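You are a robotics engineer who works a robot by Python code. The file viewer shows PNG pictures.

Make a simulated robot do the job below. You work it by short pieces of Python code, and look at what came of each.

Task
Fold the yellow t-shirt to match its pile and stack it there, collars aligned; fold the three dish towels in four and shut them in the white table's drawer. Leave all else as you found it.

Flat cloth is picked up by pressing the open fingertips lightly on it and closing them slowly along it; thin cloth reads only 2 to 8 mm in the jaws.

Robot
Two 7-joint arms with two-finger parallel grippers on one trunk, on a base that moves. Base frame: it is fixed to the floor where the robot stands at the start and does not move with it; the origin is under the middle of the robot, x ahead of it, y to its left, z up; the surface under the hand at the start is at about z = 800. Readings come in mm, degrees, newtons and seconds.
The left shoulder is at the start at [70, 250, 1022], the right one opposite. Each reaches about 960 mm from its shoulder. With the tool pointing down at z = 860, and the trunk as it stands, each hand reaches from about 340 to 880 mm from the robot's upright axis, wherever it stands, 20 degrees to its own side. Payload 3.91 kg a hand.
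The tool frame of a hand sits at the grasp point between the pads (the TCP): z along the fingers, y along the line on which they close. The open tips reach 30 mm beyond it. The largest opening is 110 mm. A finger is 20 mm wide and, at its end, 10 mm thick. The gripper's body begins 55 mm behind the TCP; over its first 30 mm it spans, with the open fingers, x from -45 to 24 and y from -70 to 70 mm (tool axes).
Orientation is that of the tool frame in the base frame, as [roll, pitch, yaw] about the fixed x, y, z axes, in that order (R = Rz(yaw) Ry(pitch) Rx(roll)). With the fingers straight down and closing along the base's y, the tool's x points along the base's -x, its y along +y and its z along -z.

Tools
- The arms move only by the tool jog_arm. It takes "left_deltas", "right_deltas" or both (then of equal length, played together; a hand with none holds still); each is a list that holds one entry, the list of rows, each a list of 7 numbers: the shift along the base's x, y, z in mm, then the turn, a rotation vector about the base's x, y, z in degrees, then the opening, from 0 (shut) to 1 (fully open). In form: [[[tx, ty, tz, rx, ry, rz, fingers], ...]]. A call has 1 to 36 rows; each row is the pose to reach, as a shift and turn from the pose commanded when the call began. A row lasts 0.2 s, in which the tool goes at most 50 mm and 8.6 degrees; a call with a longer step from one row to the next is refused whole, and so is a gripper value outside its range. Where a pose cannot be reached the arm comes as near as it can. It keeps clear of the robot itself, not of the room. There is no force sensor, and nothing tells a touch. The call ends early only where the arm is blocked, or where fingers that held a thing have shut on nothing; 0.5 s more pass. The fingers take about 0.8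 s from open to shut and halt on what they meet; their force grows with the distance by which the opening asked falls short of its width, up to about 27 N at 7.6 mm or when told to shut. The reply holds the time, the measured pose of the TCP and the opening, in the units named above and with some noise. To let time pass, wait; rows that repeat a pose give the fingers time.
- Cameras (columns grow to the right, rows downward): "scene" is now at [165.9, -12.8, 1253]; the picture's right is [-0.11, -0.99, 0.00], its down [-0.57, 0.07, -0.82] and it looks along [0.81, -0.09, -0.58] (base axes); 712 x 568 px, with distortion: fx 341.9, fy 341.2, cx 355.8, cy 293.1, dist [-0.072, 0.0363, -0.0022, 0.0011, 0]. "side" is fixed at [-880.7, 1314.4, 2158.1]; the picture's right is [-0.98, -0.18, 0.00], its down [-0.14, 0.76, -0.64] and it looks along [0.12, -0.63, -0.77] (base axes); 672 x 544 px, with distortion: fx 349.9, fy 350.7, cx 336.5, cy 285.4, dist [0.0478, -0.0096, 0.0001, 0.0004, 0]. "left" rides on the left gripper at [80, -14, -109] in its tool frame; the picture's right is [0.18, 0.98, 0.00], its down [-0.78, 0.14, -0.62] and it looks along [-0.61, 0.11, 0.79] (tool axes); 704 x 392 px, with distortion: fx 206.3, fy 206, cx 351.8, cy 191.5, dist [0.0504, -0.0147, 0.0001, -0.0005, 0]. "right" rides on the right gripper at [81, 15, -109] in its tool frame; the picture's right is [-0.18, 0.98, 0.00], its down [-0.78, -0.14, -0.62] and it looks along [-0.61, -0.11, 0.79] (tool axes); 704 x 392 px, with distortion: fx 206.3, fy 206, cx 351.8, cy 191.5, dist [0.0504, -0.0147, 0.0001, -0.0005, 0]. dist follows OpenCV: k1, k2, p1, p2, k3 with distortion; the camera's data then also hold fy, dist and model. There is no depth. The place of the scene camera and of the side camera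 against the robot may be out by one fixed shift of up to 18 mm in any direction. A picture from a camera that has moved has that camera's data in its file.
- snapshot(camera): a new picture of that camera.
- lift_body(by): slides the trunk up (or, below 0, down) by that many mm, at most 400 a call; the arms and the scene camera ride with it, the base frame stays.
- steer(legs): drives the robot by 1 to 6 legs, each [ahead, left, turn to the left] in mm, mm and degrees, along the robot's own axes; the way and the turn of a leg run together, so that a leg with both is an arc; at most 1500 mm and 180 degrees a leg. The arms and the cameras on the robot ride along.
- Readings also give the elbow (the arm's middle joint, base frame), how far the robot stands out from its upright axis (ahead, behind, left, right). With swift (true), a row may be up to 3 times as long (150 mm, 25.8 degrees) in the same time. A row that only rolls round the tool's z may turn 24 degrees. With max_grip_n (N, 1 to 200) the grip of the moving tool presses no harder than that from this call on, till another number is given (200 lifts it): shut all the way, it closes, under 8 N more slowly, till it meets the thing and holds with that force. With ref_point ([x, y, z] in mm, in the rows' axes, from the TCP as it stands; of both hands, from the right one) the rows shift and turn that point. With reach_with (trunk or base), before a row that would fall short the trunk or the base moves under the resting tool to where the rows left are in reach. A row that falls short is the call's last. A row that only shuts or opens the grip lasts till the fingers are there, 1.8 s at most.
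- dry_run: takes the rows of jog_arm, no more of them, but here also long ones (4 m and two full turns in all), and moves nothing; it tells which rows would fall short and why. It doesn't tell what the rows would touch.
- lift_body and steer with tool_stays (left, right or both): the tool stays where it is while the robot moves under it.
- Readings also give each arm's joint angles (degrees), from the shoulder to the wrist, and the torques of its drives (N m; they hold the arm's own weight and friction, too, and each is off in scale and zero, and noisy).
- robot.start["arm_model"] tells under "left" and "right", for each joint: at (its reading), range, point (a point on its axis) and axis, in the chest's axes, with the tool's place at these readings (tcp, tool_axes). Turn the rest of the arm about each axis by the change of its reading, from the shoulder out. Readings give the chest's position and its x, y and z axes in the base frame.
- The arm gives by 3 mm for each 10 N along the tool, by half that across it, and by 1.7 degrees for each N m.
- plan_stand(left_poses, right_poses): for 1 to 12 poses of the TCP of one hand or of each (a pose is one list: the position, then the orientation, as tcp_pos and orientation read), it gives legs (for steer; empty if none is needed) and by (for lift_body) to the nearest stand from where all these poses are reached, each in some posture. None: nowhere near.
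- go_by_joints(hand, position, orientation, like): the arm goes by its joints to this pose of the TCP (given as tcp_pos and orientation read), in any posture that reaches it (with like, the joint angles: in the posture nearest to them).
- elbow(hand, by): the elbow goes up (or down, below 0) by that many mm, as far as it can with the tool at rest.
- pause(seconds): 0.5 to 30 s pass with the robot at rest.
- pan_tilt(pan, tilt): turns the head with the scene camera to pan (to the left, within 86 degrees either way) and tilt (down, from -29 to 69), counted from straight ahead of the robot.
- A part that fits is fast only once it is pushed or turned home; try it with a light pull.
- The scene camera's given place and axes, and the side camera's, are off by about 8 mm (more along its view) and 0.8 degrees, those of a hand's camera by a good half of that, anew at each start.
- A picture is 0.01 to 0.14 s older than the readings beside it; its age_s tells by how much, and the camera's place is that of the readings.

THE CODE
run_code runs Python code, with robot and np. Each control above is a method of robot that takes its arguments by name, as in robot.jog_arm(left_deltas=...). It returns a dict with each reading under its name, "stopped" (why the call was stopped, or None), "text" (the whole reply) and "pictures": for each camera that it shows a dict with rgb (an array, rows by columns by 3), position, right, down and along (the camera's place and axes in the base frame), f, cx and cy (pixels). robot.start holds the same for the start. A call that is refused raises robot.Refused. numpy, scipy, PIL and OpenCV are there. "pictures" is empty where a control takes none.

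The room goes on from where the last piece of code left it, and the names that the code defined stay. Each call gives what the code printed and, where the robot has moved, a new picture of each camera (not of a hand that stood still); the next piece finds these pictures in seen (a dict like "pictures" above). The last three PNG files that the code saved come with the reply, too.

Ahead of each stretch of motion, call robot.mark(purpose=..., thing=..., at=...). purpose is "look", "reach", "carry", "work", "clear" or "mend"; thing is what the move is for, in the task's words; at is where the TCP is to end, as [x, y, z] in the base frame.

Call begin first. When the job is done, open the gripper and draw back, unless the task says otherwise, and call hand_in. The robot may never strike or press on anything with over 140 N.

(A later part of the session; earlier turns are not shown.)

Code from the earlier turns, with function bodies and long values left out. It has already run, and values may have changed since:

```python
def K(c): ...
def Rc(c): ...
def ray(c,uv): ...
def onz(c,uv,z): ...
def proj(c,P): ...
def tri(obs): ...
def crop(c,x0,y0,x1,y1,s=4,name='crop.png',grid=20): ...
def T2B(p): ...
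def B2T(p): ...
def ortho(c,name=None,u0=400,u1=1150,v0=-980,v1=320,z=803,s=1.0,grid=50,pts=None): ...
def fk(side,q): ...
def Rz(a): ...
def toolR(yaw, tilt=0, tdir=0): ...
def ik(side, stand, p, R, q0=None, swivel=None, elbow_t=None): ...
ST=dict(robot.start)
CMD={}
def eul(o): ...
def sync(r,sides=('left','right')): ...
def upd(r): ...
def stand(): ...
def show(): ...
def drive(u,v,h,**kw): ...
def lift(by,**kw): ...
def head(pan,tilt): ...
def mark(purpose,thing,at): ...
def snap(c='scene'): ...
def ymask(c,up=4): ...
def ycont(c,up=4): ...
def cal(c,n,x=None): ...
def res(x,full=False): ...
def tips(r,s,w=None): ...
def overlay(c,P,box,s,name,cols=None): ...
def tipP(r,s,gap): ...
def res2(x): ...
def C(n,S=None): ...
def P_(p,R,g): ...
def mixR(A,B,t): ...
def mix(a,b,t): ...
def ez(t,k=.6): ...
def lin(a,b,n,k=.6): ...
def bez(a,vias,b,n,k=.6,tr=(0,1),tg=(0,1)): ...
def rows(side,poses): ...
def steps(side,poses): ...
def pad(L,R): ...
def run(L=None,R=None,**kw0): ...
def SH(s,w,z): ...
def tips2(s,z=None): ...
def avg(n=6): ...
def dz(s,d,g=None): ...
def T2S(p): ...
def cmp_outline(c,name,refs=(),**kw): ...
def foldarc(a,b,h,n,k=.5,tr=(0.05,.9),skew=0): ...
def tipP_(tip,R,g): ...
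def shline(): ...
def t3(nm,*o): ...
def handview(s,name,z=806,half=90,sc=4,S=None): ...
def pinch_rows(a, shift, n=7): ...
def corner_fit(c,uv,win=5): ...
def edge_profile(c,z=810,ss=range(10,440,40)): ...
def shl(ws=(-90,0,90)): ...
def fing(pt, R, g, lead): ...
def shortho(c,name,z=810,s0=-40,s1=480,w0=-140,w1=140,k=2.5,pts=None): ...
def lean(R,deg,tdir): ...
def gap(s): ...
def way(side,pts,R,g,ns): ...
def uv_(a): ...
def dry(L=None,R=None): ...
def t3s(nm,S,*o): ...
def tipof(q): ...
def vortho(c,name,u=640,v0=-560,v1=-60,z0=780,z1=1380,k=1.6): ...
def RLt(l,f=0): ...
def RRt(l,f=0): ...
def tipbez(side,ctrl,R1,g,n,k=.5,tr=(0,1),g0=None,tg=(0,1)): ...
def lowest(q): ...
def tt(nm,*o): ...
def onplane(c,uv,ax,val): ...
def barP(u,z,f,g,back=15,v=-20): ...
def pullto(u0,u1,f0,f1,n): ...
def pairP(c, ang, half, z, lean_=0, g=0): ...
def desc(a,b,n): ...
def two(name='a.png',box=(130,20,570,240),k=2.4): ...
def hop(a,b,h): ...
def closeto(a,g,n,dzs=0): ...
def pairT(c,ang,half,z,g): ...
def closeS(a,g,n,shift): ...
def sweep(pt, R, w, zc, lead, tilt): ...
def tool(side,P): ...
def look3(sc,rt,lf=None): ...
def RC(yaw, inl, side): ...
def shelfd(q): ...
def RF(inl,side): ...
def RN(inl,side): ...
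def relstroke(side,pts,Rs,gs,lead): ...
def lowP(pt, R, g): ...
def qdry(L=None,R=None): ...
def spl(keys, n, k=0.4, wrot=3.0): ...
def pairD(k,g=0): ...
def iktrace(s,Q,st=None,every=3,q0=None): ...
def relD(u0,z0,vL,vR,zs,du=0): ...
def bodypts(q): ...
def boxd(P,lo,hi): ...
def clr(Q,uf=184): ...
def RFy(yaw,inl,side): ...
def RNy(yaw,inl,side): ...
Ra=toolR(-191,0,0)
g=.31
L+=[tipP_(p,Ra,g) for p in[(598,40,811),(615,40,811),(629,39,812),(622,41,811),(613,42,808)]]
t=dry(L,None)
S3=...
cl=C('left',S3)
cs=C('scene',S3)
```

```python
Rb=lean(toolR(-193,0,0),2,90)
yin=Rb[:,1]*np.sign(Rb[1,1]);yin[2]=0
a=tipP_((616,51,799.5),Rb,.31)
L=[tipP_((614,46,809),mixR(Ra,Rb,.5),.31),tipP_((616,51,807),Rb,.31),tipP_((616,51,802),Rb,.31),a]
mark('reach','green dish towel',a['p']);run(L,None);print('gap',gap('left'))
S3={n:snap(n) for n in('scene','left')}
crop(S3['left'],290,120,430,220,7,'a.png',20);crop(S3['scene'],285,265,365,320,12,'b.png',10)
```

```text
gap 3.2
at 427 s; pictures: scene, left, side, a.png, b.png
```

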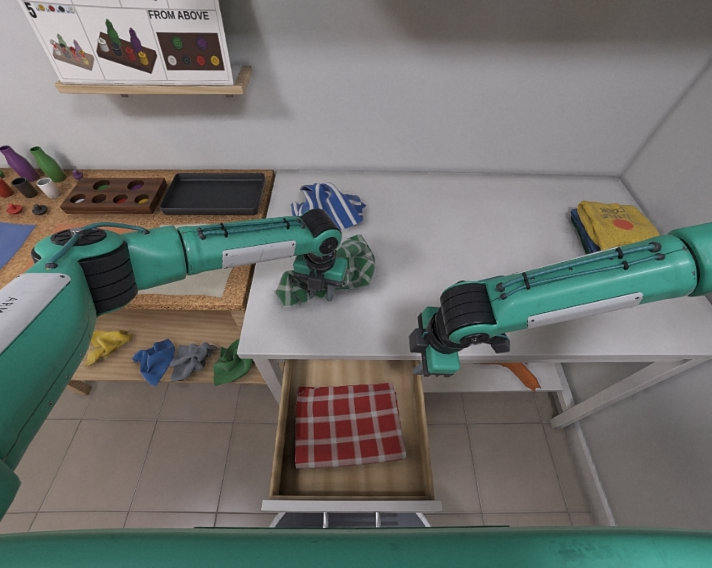

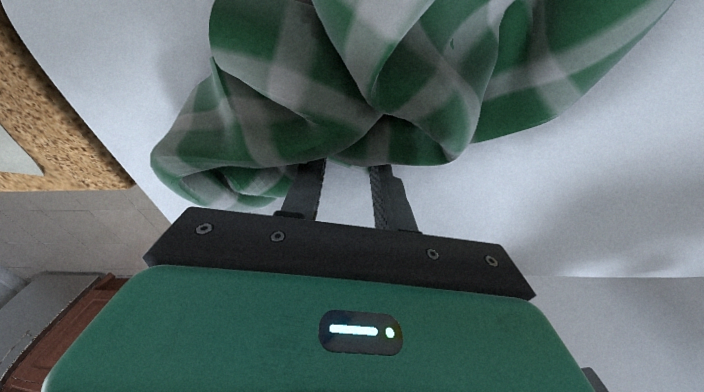

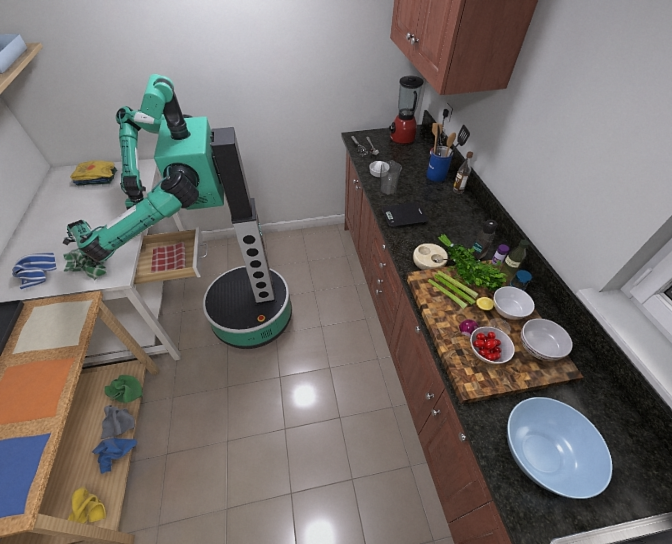

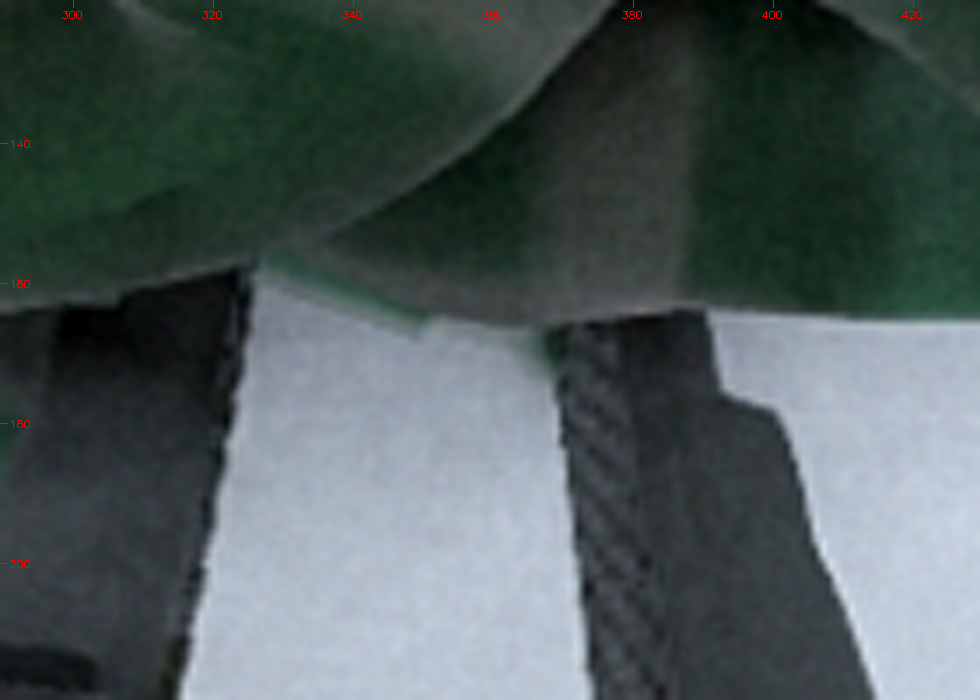

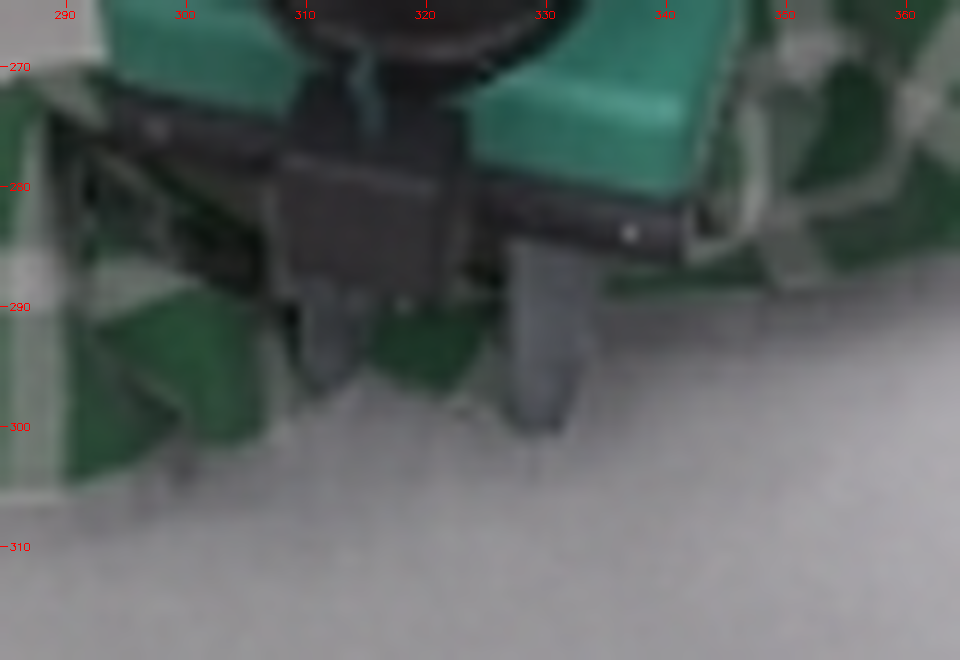

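```python
L=closeS(a,0,8,yin);L+=[L[-1]]
mark('reach','green dish towel',L[-1]['p']);run(L,None);print(ST['left_grip_width'],gap('left'))
S3={n:snap(n) for n in('scene','left')}
crop(S3['left'],290,120,430,220,7,'a.png',20);crop(S3['scene'],285,265,365,320,12,'b.png',10)
```

```text
0.0 3.2
at 429 s; pictures: scene, left, side, a.png, b.png
```

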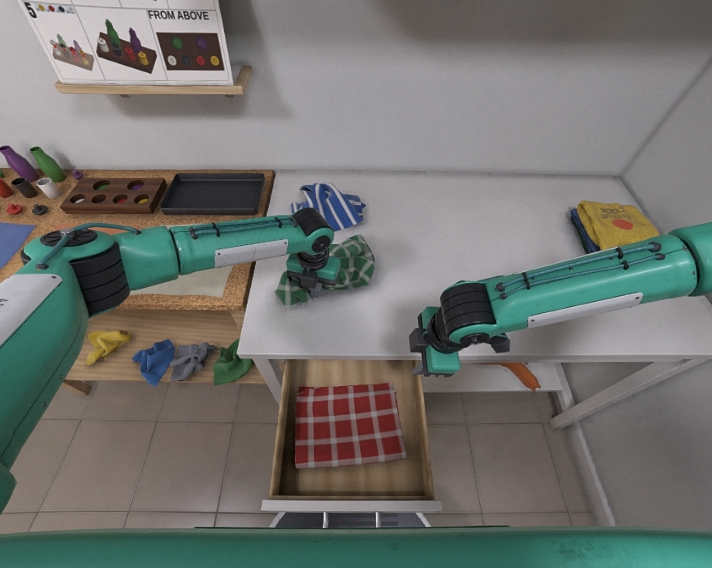

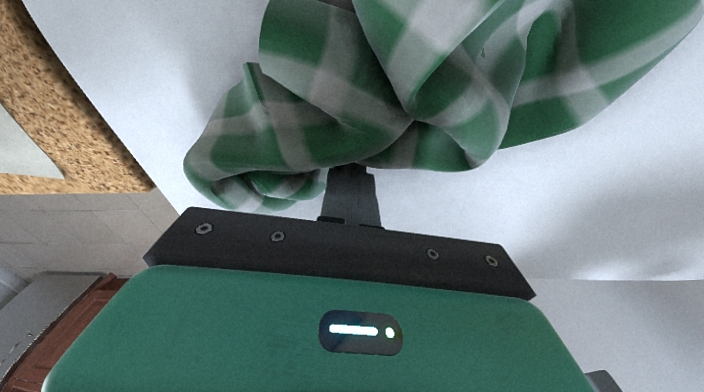

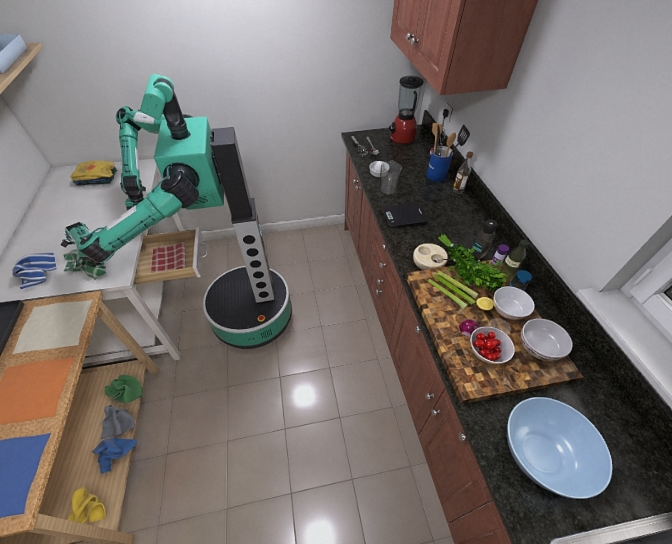

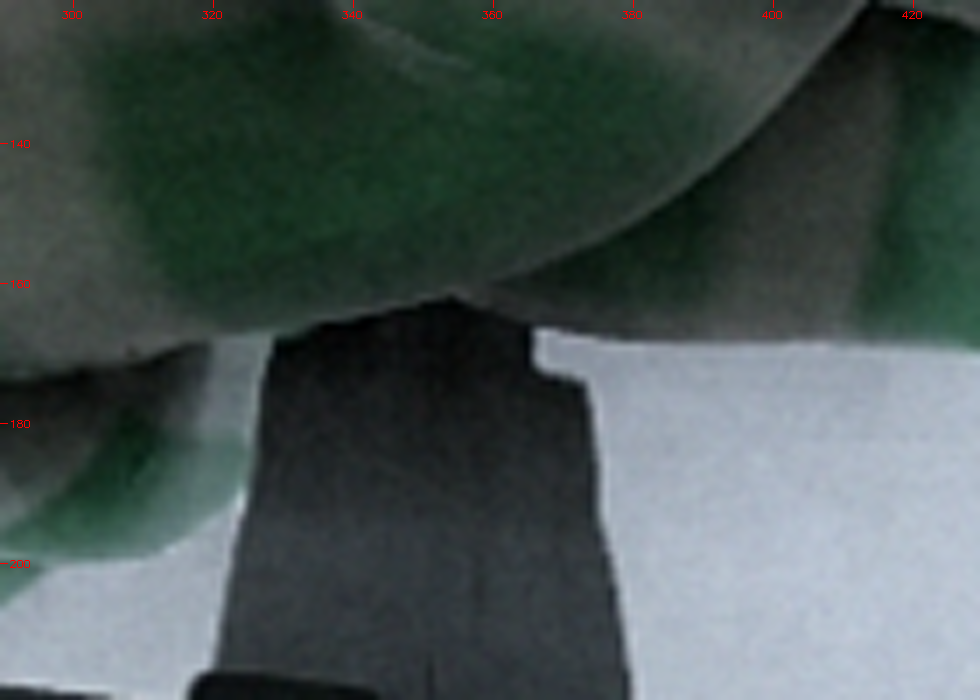

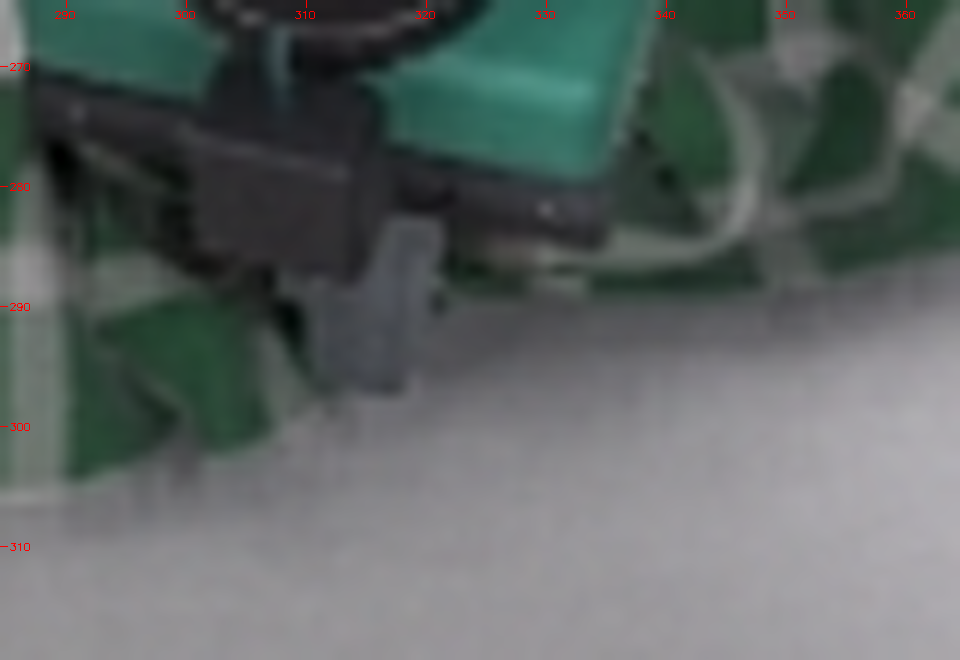

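```python
a=CMD['left'];b=P_(a['p']+[-48,-22,0],a['R'],0)
L=lin(a,b,6,.5)
mark('mend','green dish towel',b['p']);run(L,None);print(ST['left_grip_width'],gap('left'))
S3={n:snap(n) for n in('scene','left')}
crop(S3['left'],250,60,470,230,5,'a.png',20);crop(S3['scene'],275,265,375,330,10,'b.png',10)
```

```text
0.0 3.6
at 430 s; pictures: scene, left, side, a.png, b.png
```

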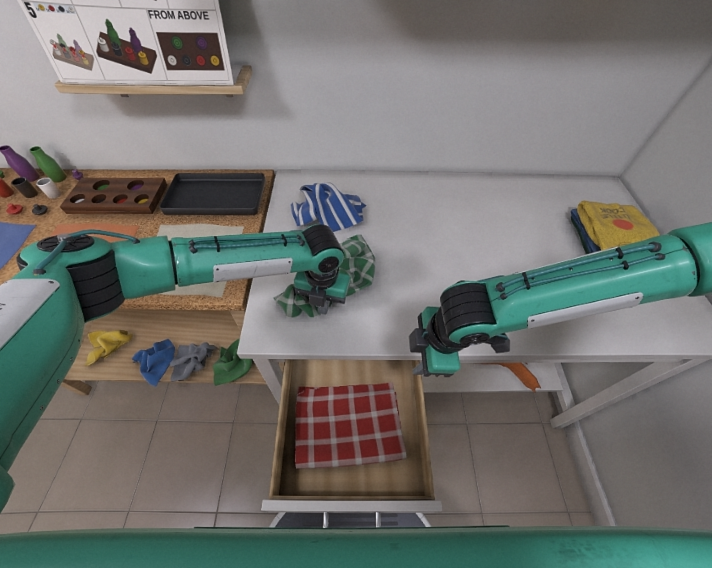

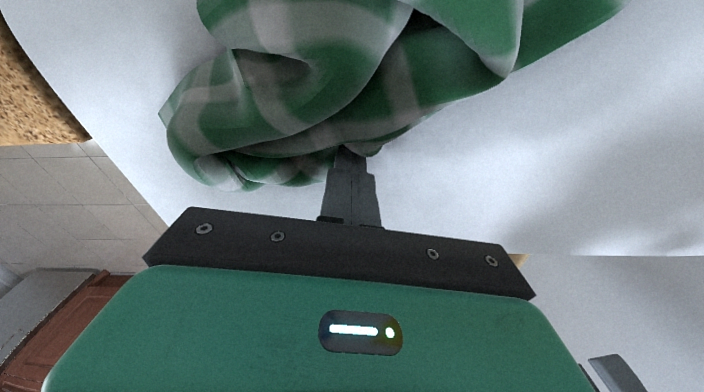

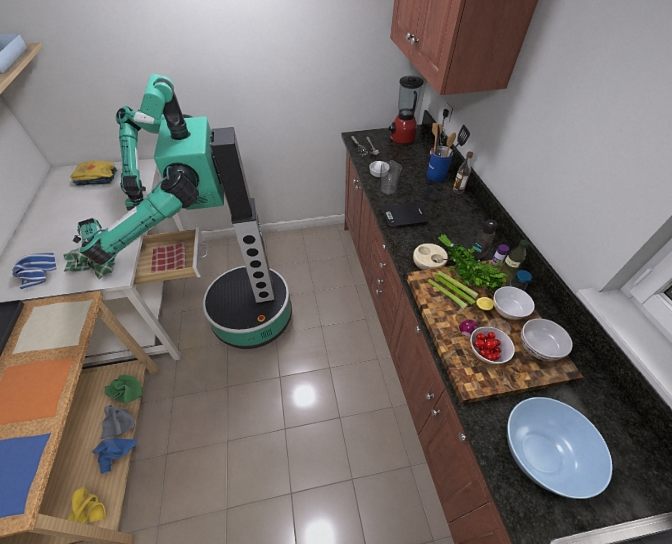

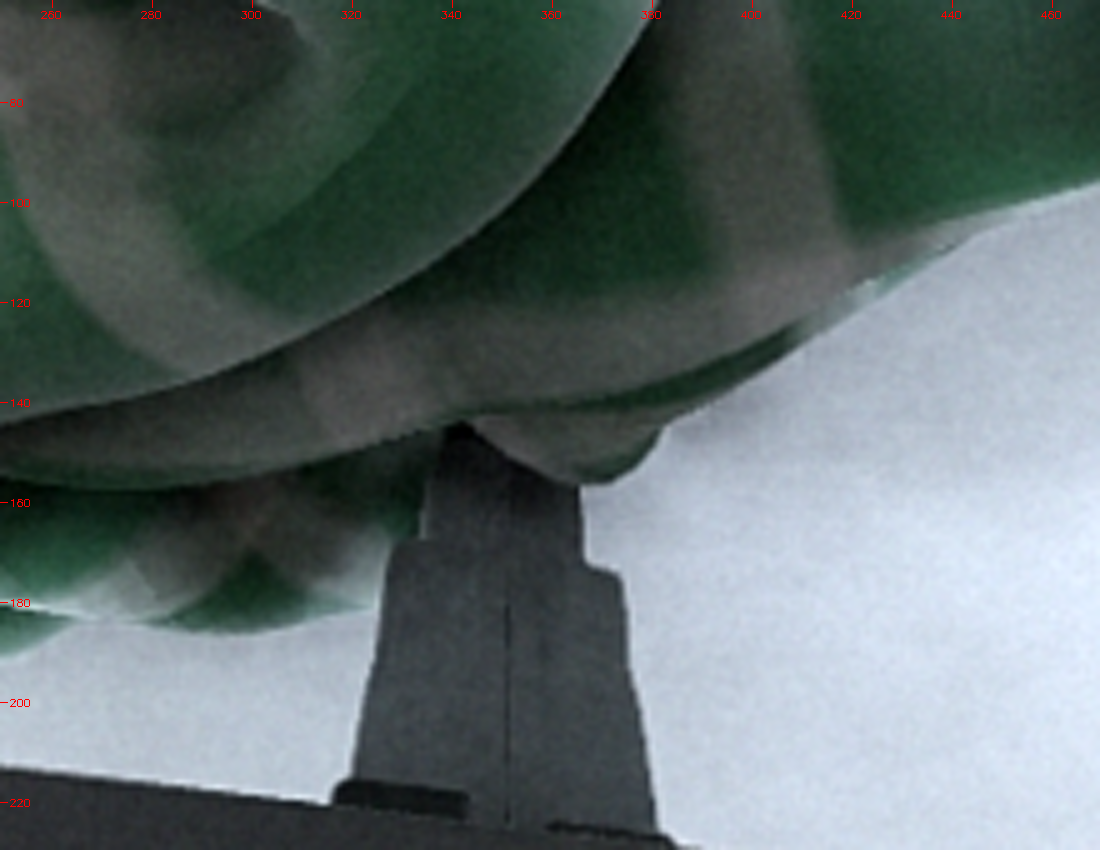

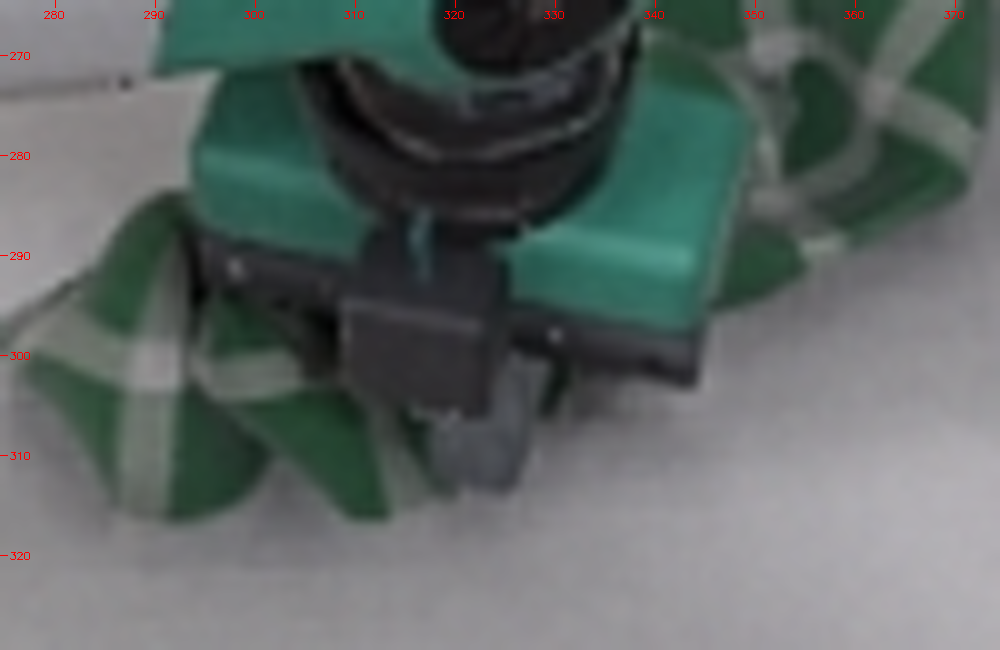

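```python
a=CMD['left']
L=[P_(a['p']+[-1,0,10],a['R'],.05),P_(a['p']+[-4,-2,30],a['R'],.2),P_(a['p']+[-4,-6,48],a['R'],.36)]
mark('mend','green dish towel',L[-1]['p']);run(L,None);show()
S3={n:snap(n) for n in('scene','left','right')}
crop(S3['left'],250,60,470,230,5,'a.png',20);crop(S3['scene'],275,265,375,330,10,'b.png',10);crop(S3['right'],130,170,330,270,5,'c.png',20)
```

```text
t 431.2 stopped None stand [ -17.5  -14.6   -0.3 1295.1] out [690.0, 290.0, 450.0, 580.0]
  left tcp [567.3  38.5 877.8] cmd [567.8  38.6 877.5] w 40.2 elb [ 415.  358. 1164.] q [  70.   21.  -96.   86.   71.  -78. -124.] tq [24.7 -0.9 12.3  2.  -0.1 -0.3  0.1]
  right tcp [ 412.6 -150.4  905.5] cmd [ 412.4 -150.1  905.1] w 33.5 elb [ 370. -513. 1260.] q [  85.   40. -121.  124.   59.  -55.    3.] tq [16.7 -0.   9.7  5.4  0.2 -0.2 -0.1]
at 431 s; pictures: scene, left, side, a.png, b.png, c.png
```

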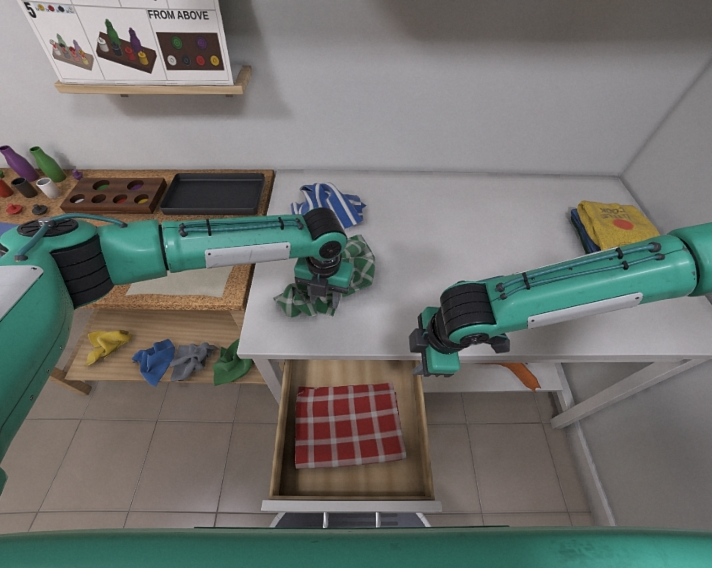

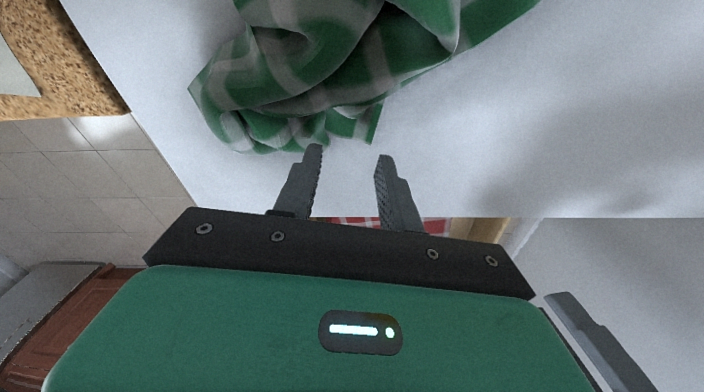

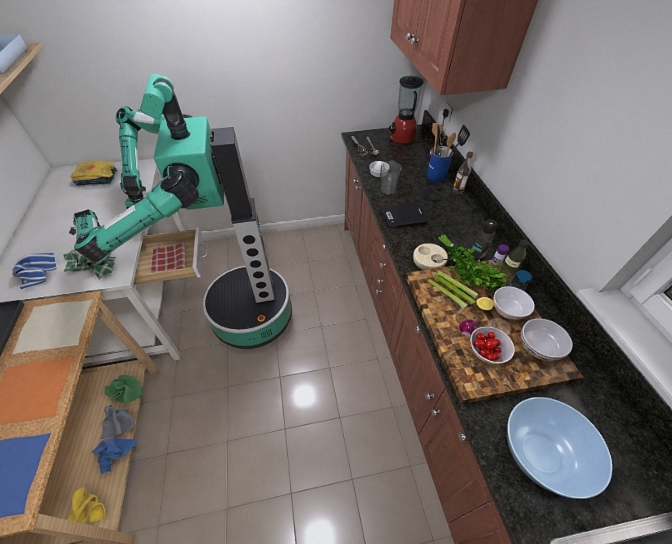

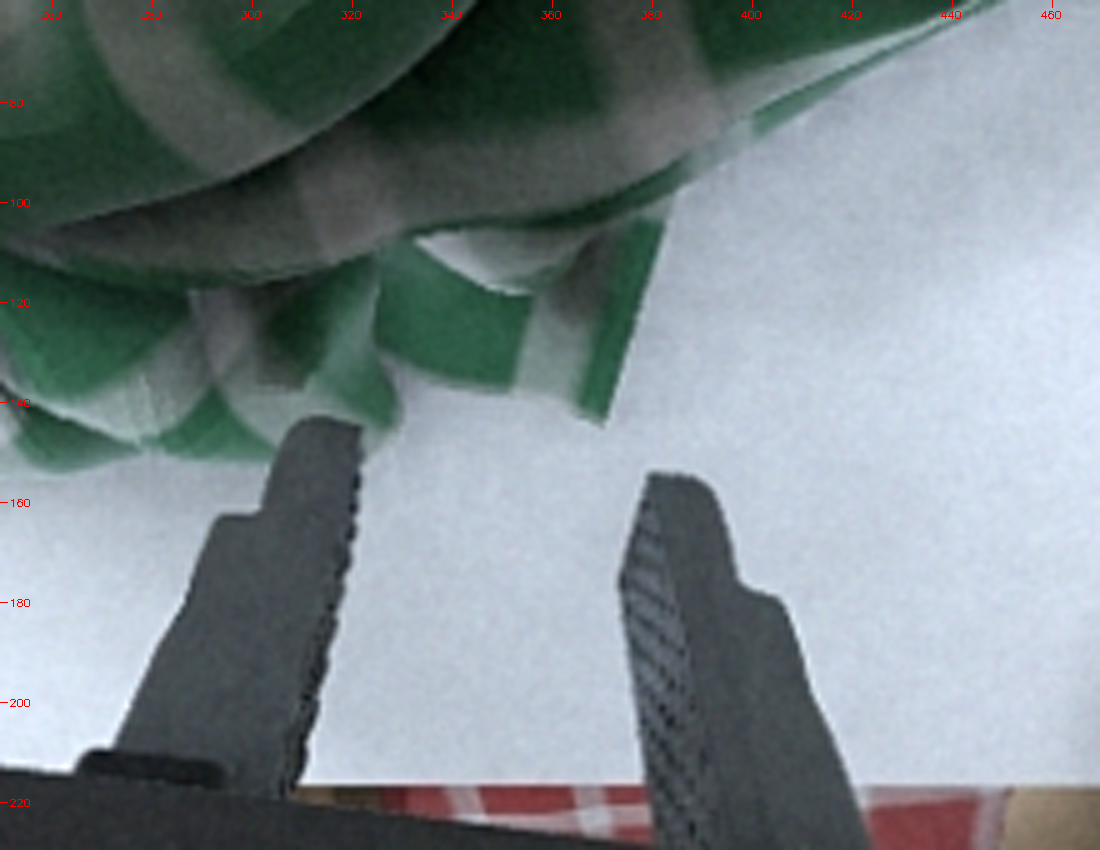

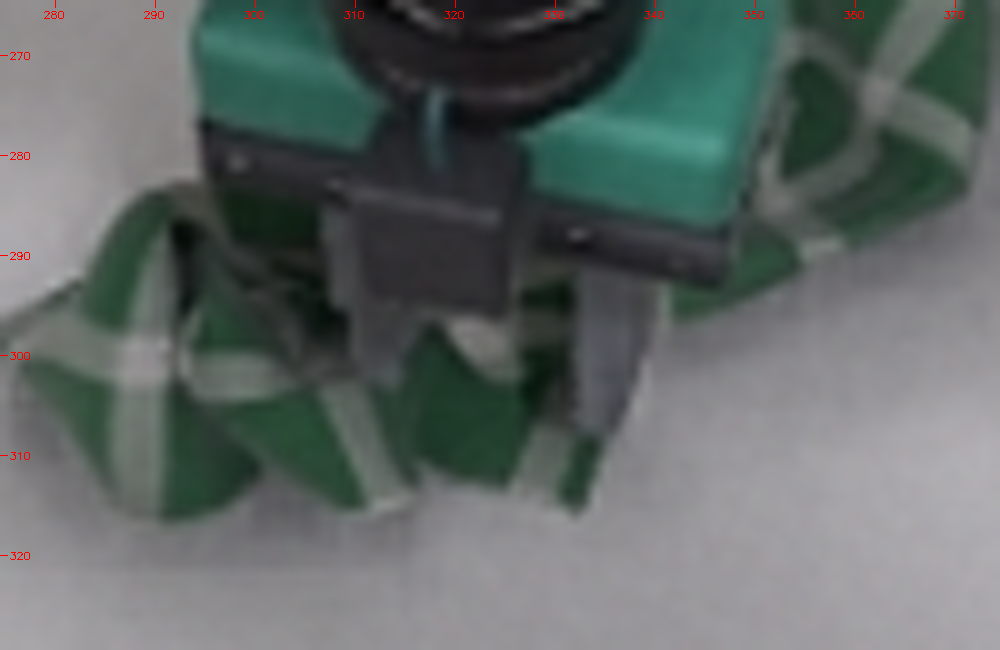

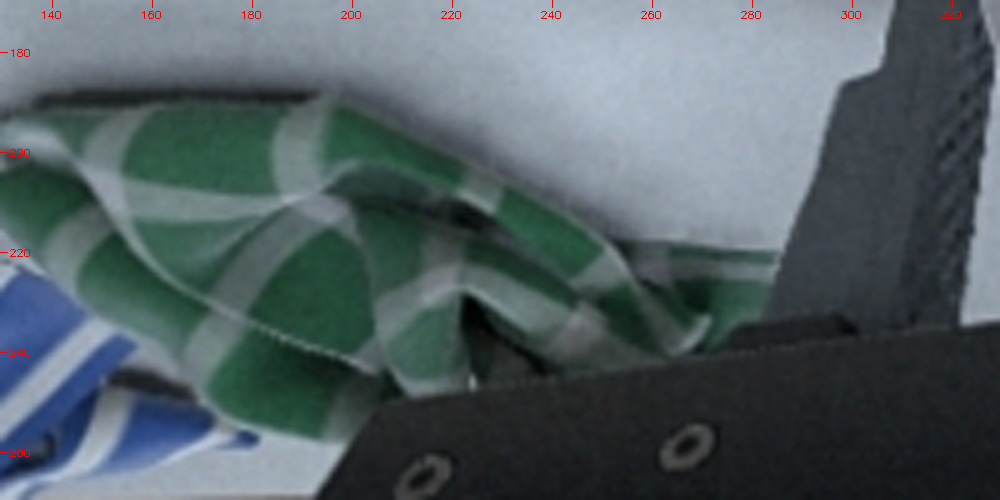

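```python
cl=C('left',S3);cs=C('scene',S3)
ortho(cl,'a.png',u0=520,u1=650,v0=-20,v1=120,z=805,s=7,grid=10,pts=tips2('left'))
ortho(cs,'b.png',u0=520,u1=650,v0=-20,v1=120,z=805,s=7,grid=10)
```

```text
at 431 s; pictures: a.png, b.png
```

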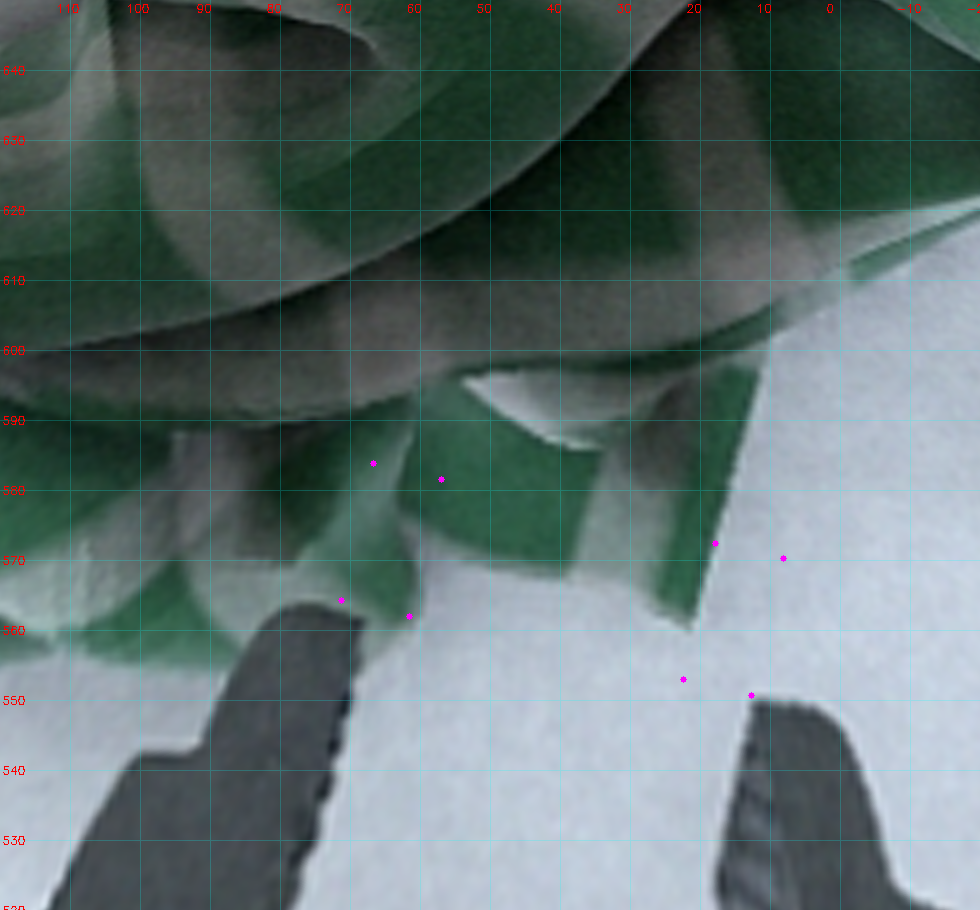

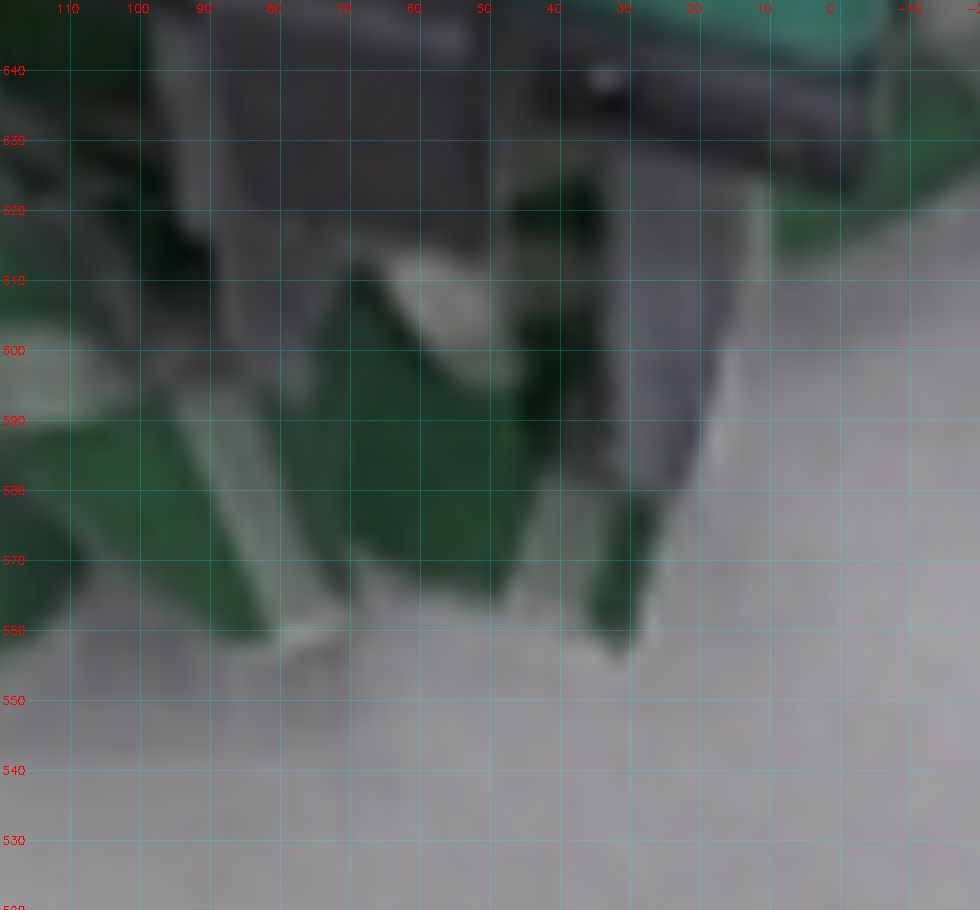

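```python
Rb=lean(toolR(-194,0,0),3,76)
yin=Rb[:,1]*np.sign(Rb[1,1]);yin[2]=0
a=tipP_((582,43,799.5),Rb,.31)
L=tipbez('left',[(580,42,835),(582,43,812)],Rb,.31,3,.3)+[tipP_((582,43,804),Rb,.31),a]
mark('mend','green dish towel',a['p']);run(L,None);print('gap',gap('left'))
S3={n:snap(n) for n in('scene','left')}
crop(S3['left'],290,110,430,210,7,'a.png',20)
L=closeS(a,0,8,yin);L+=[L[-1]]
run(L,None);print(ST['left_grip_width'],gap('left'))
S3={n:snap(n) for n in('scene','left')}
crop(S3['left'],290,110,430,210,7,'b.png',20);crop(S3['scene'],285,275,365,330,12,'c.png',10)
```

```text
gap 4.1
2.0 4.0
at 435 s; pictures: scene, left, side, a.png, b.png, c.png
```

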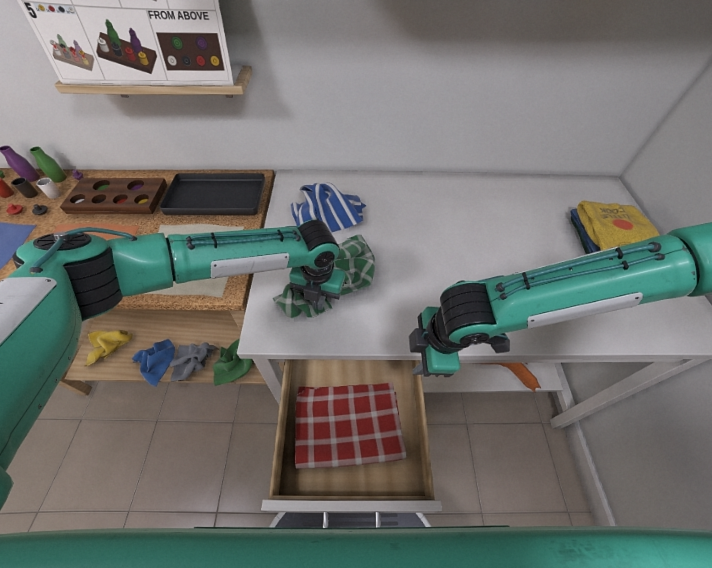

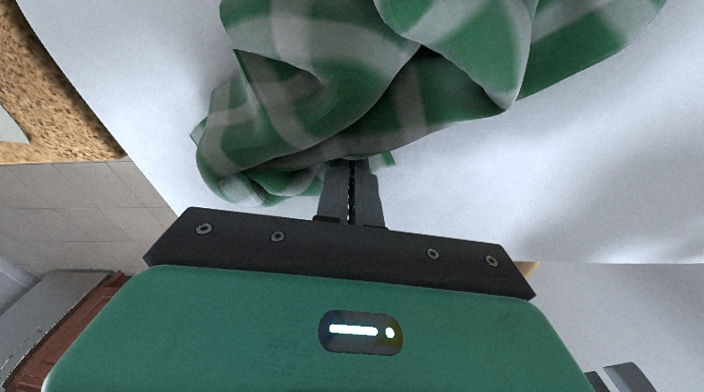

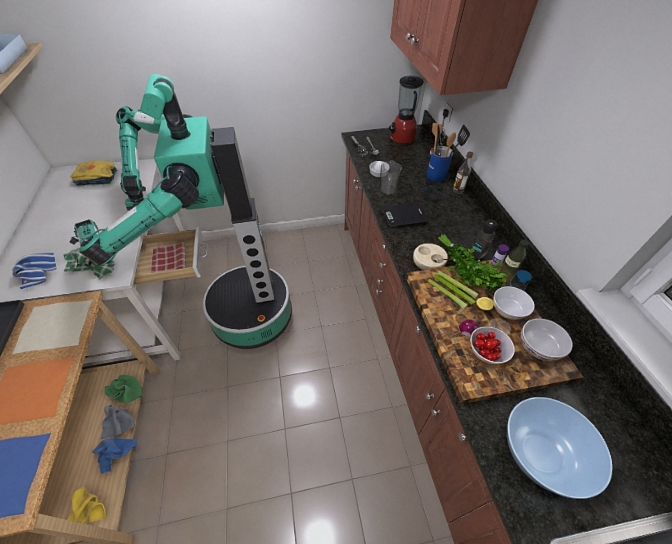

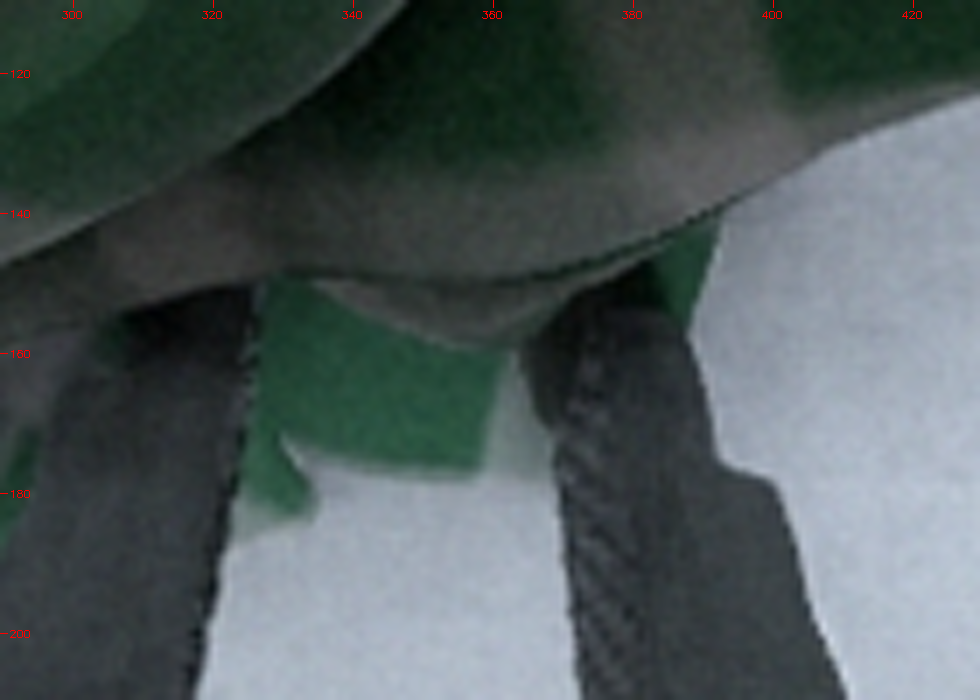

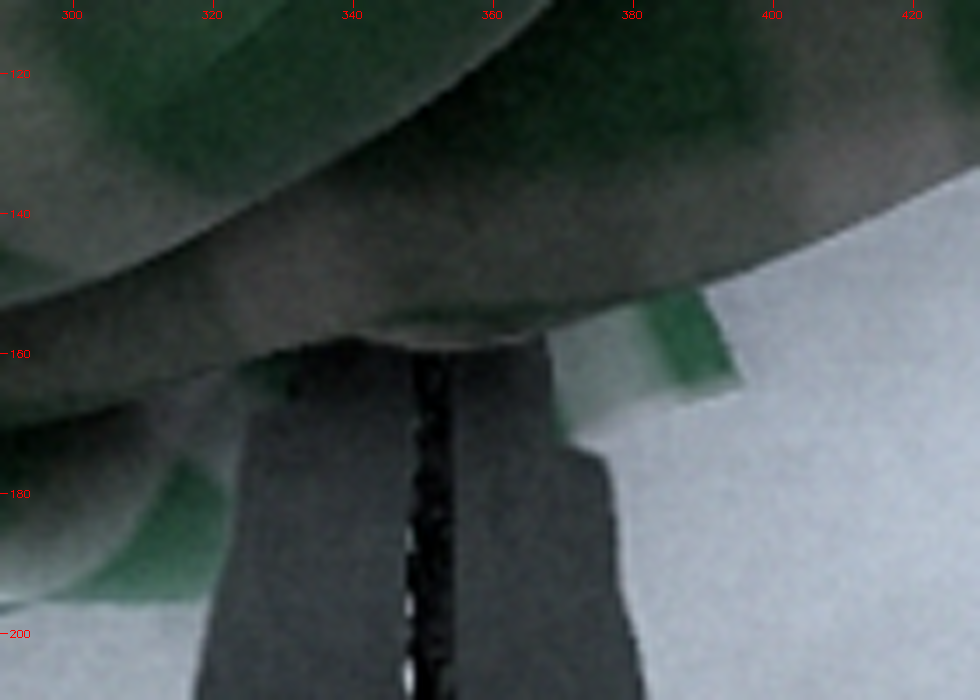

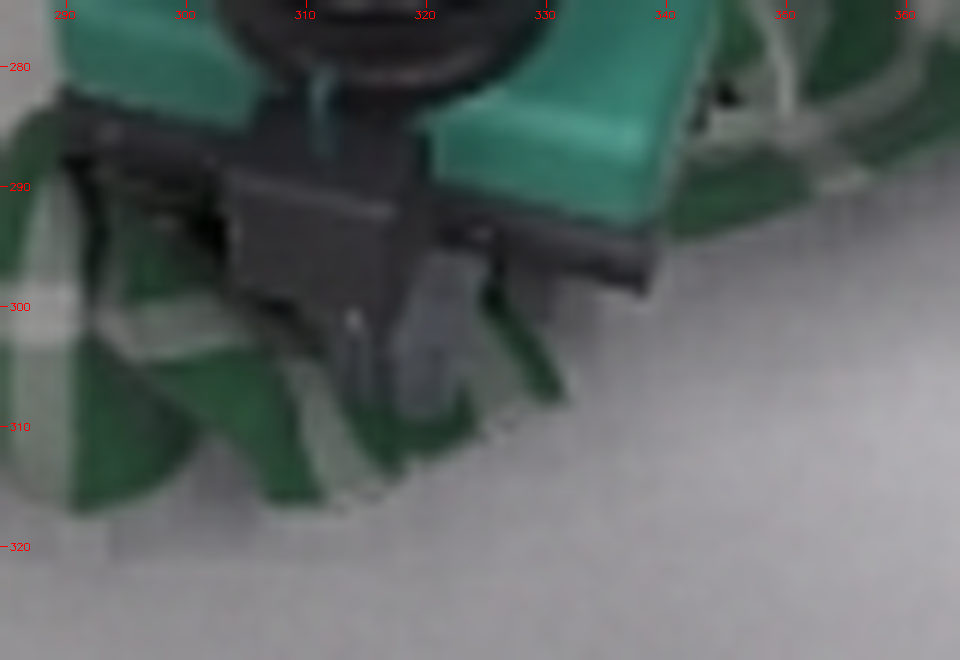

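```python
L=tipbez('left',[(578,58,830),(565,50,880),(560,40,940)],toolR(-185,0,0),0,7,.4)
mark('carry','green dish towel',L[-1]['p']);run(L,None);show()
S3={n:snap(n) for n in('scene','left','right')}
crop(S3['left'],200,20,520,230,3,'a.png',20);crop(S3['scene'],255,215,395,335,7,'b.png',10);crop(S3['right'],100,170,330,300,4,'c.png',20)
```

```text
t 436.7 stopped None stand [ -17.5  -14.6   -0.3 1295.9] out [680.0, 290.0, 470.0, 580.0]
  left tcp [560.5  40.8 971.2] cmd [560.  40. 970.] w 2.0 elb [ 418.  383. 1203.] q [  75.   25.  -90.   95.   76.  -85. -114.] tq [23.7 -0.4 12.7  1.6 -0.2 -0.1  0. ]
  right tcp [ 412.8 -150.2  905.7] cmd [ 412.4 -150.1  905.1] w 33.5 elb [ 370. -513. 1261.] q [  85.   40. -121.  124.   59.  -55.    3.] tq [16.6 -1.3  9.8  5.4  0.  -0.1 -0.1]
at 437 s; pictures: scene, left, side, a.png, b.png, c.png
```

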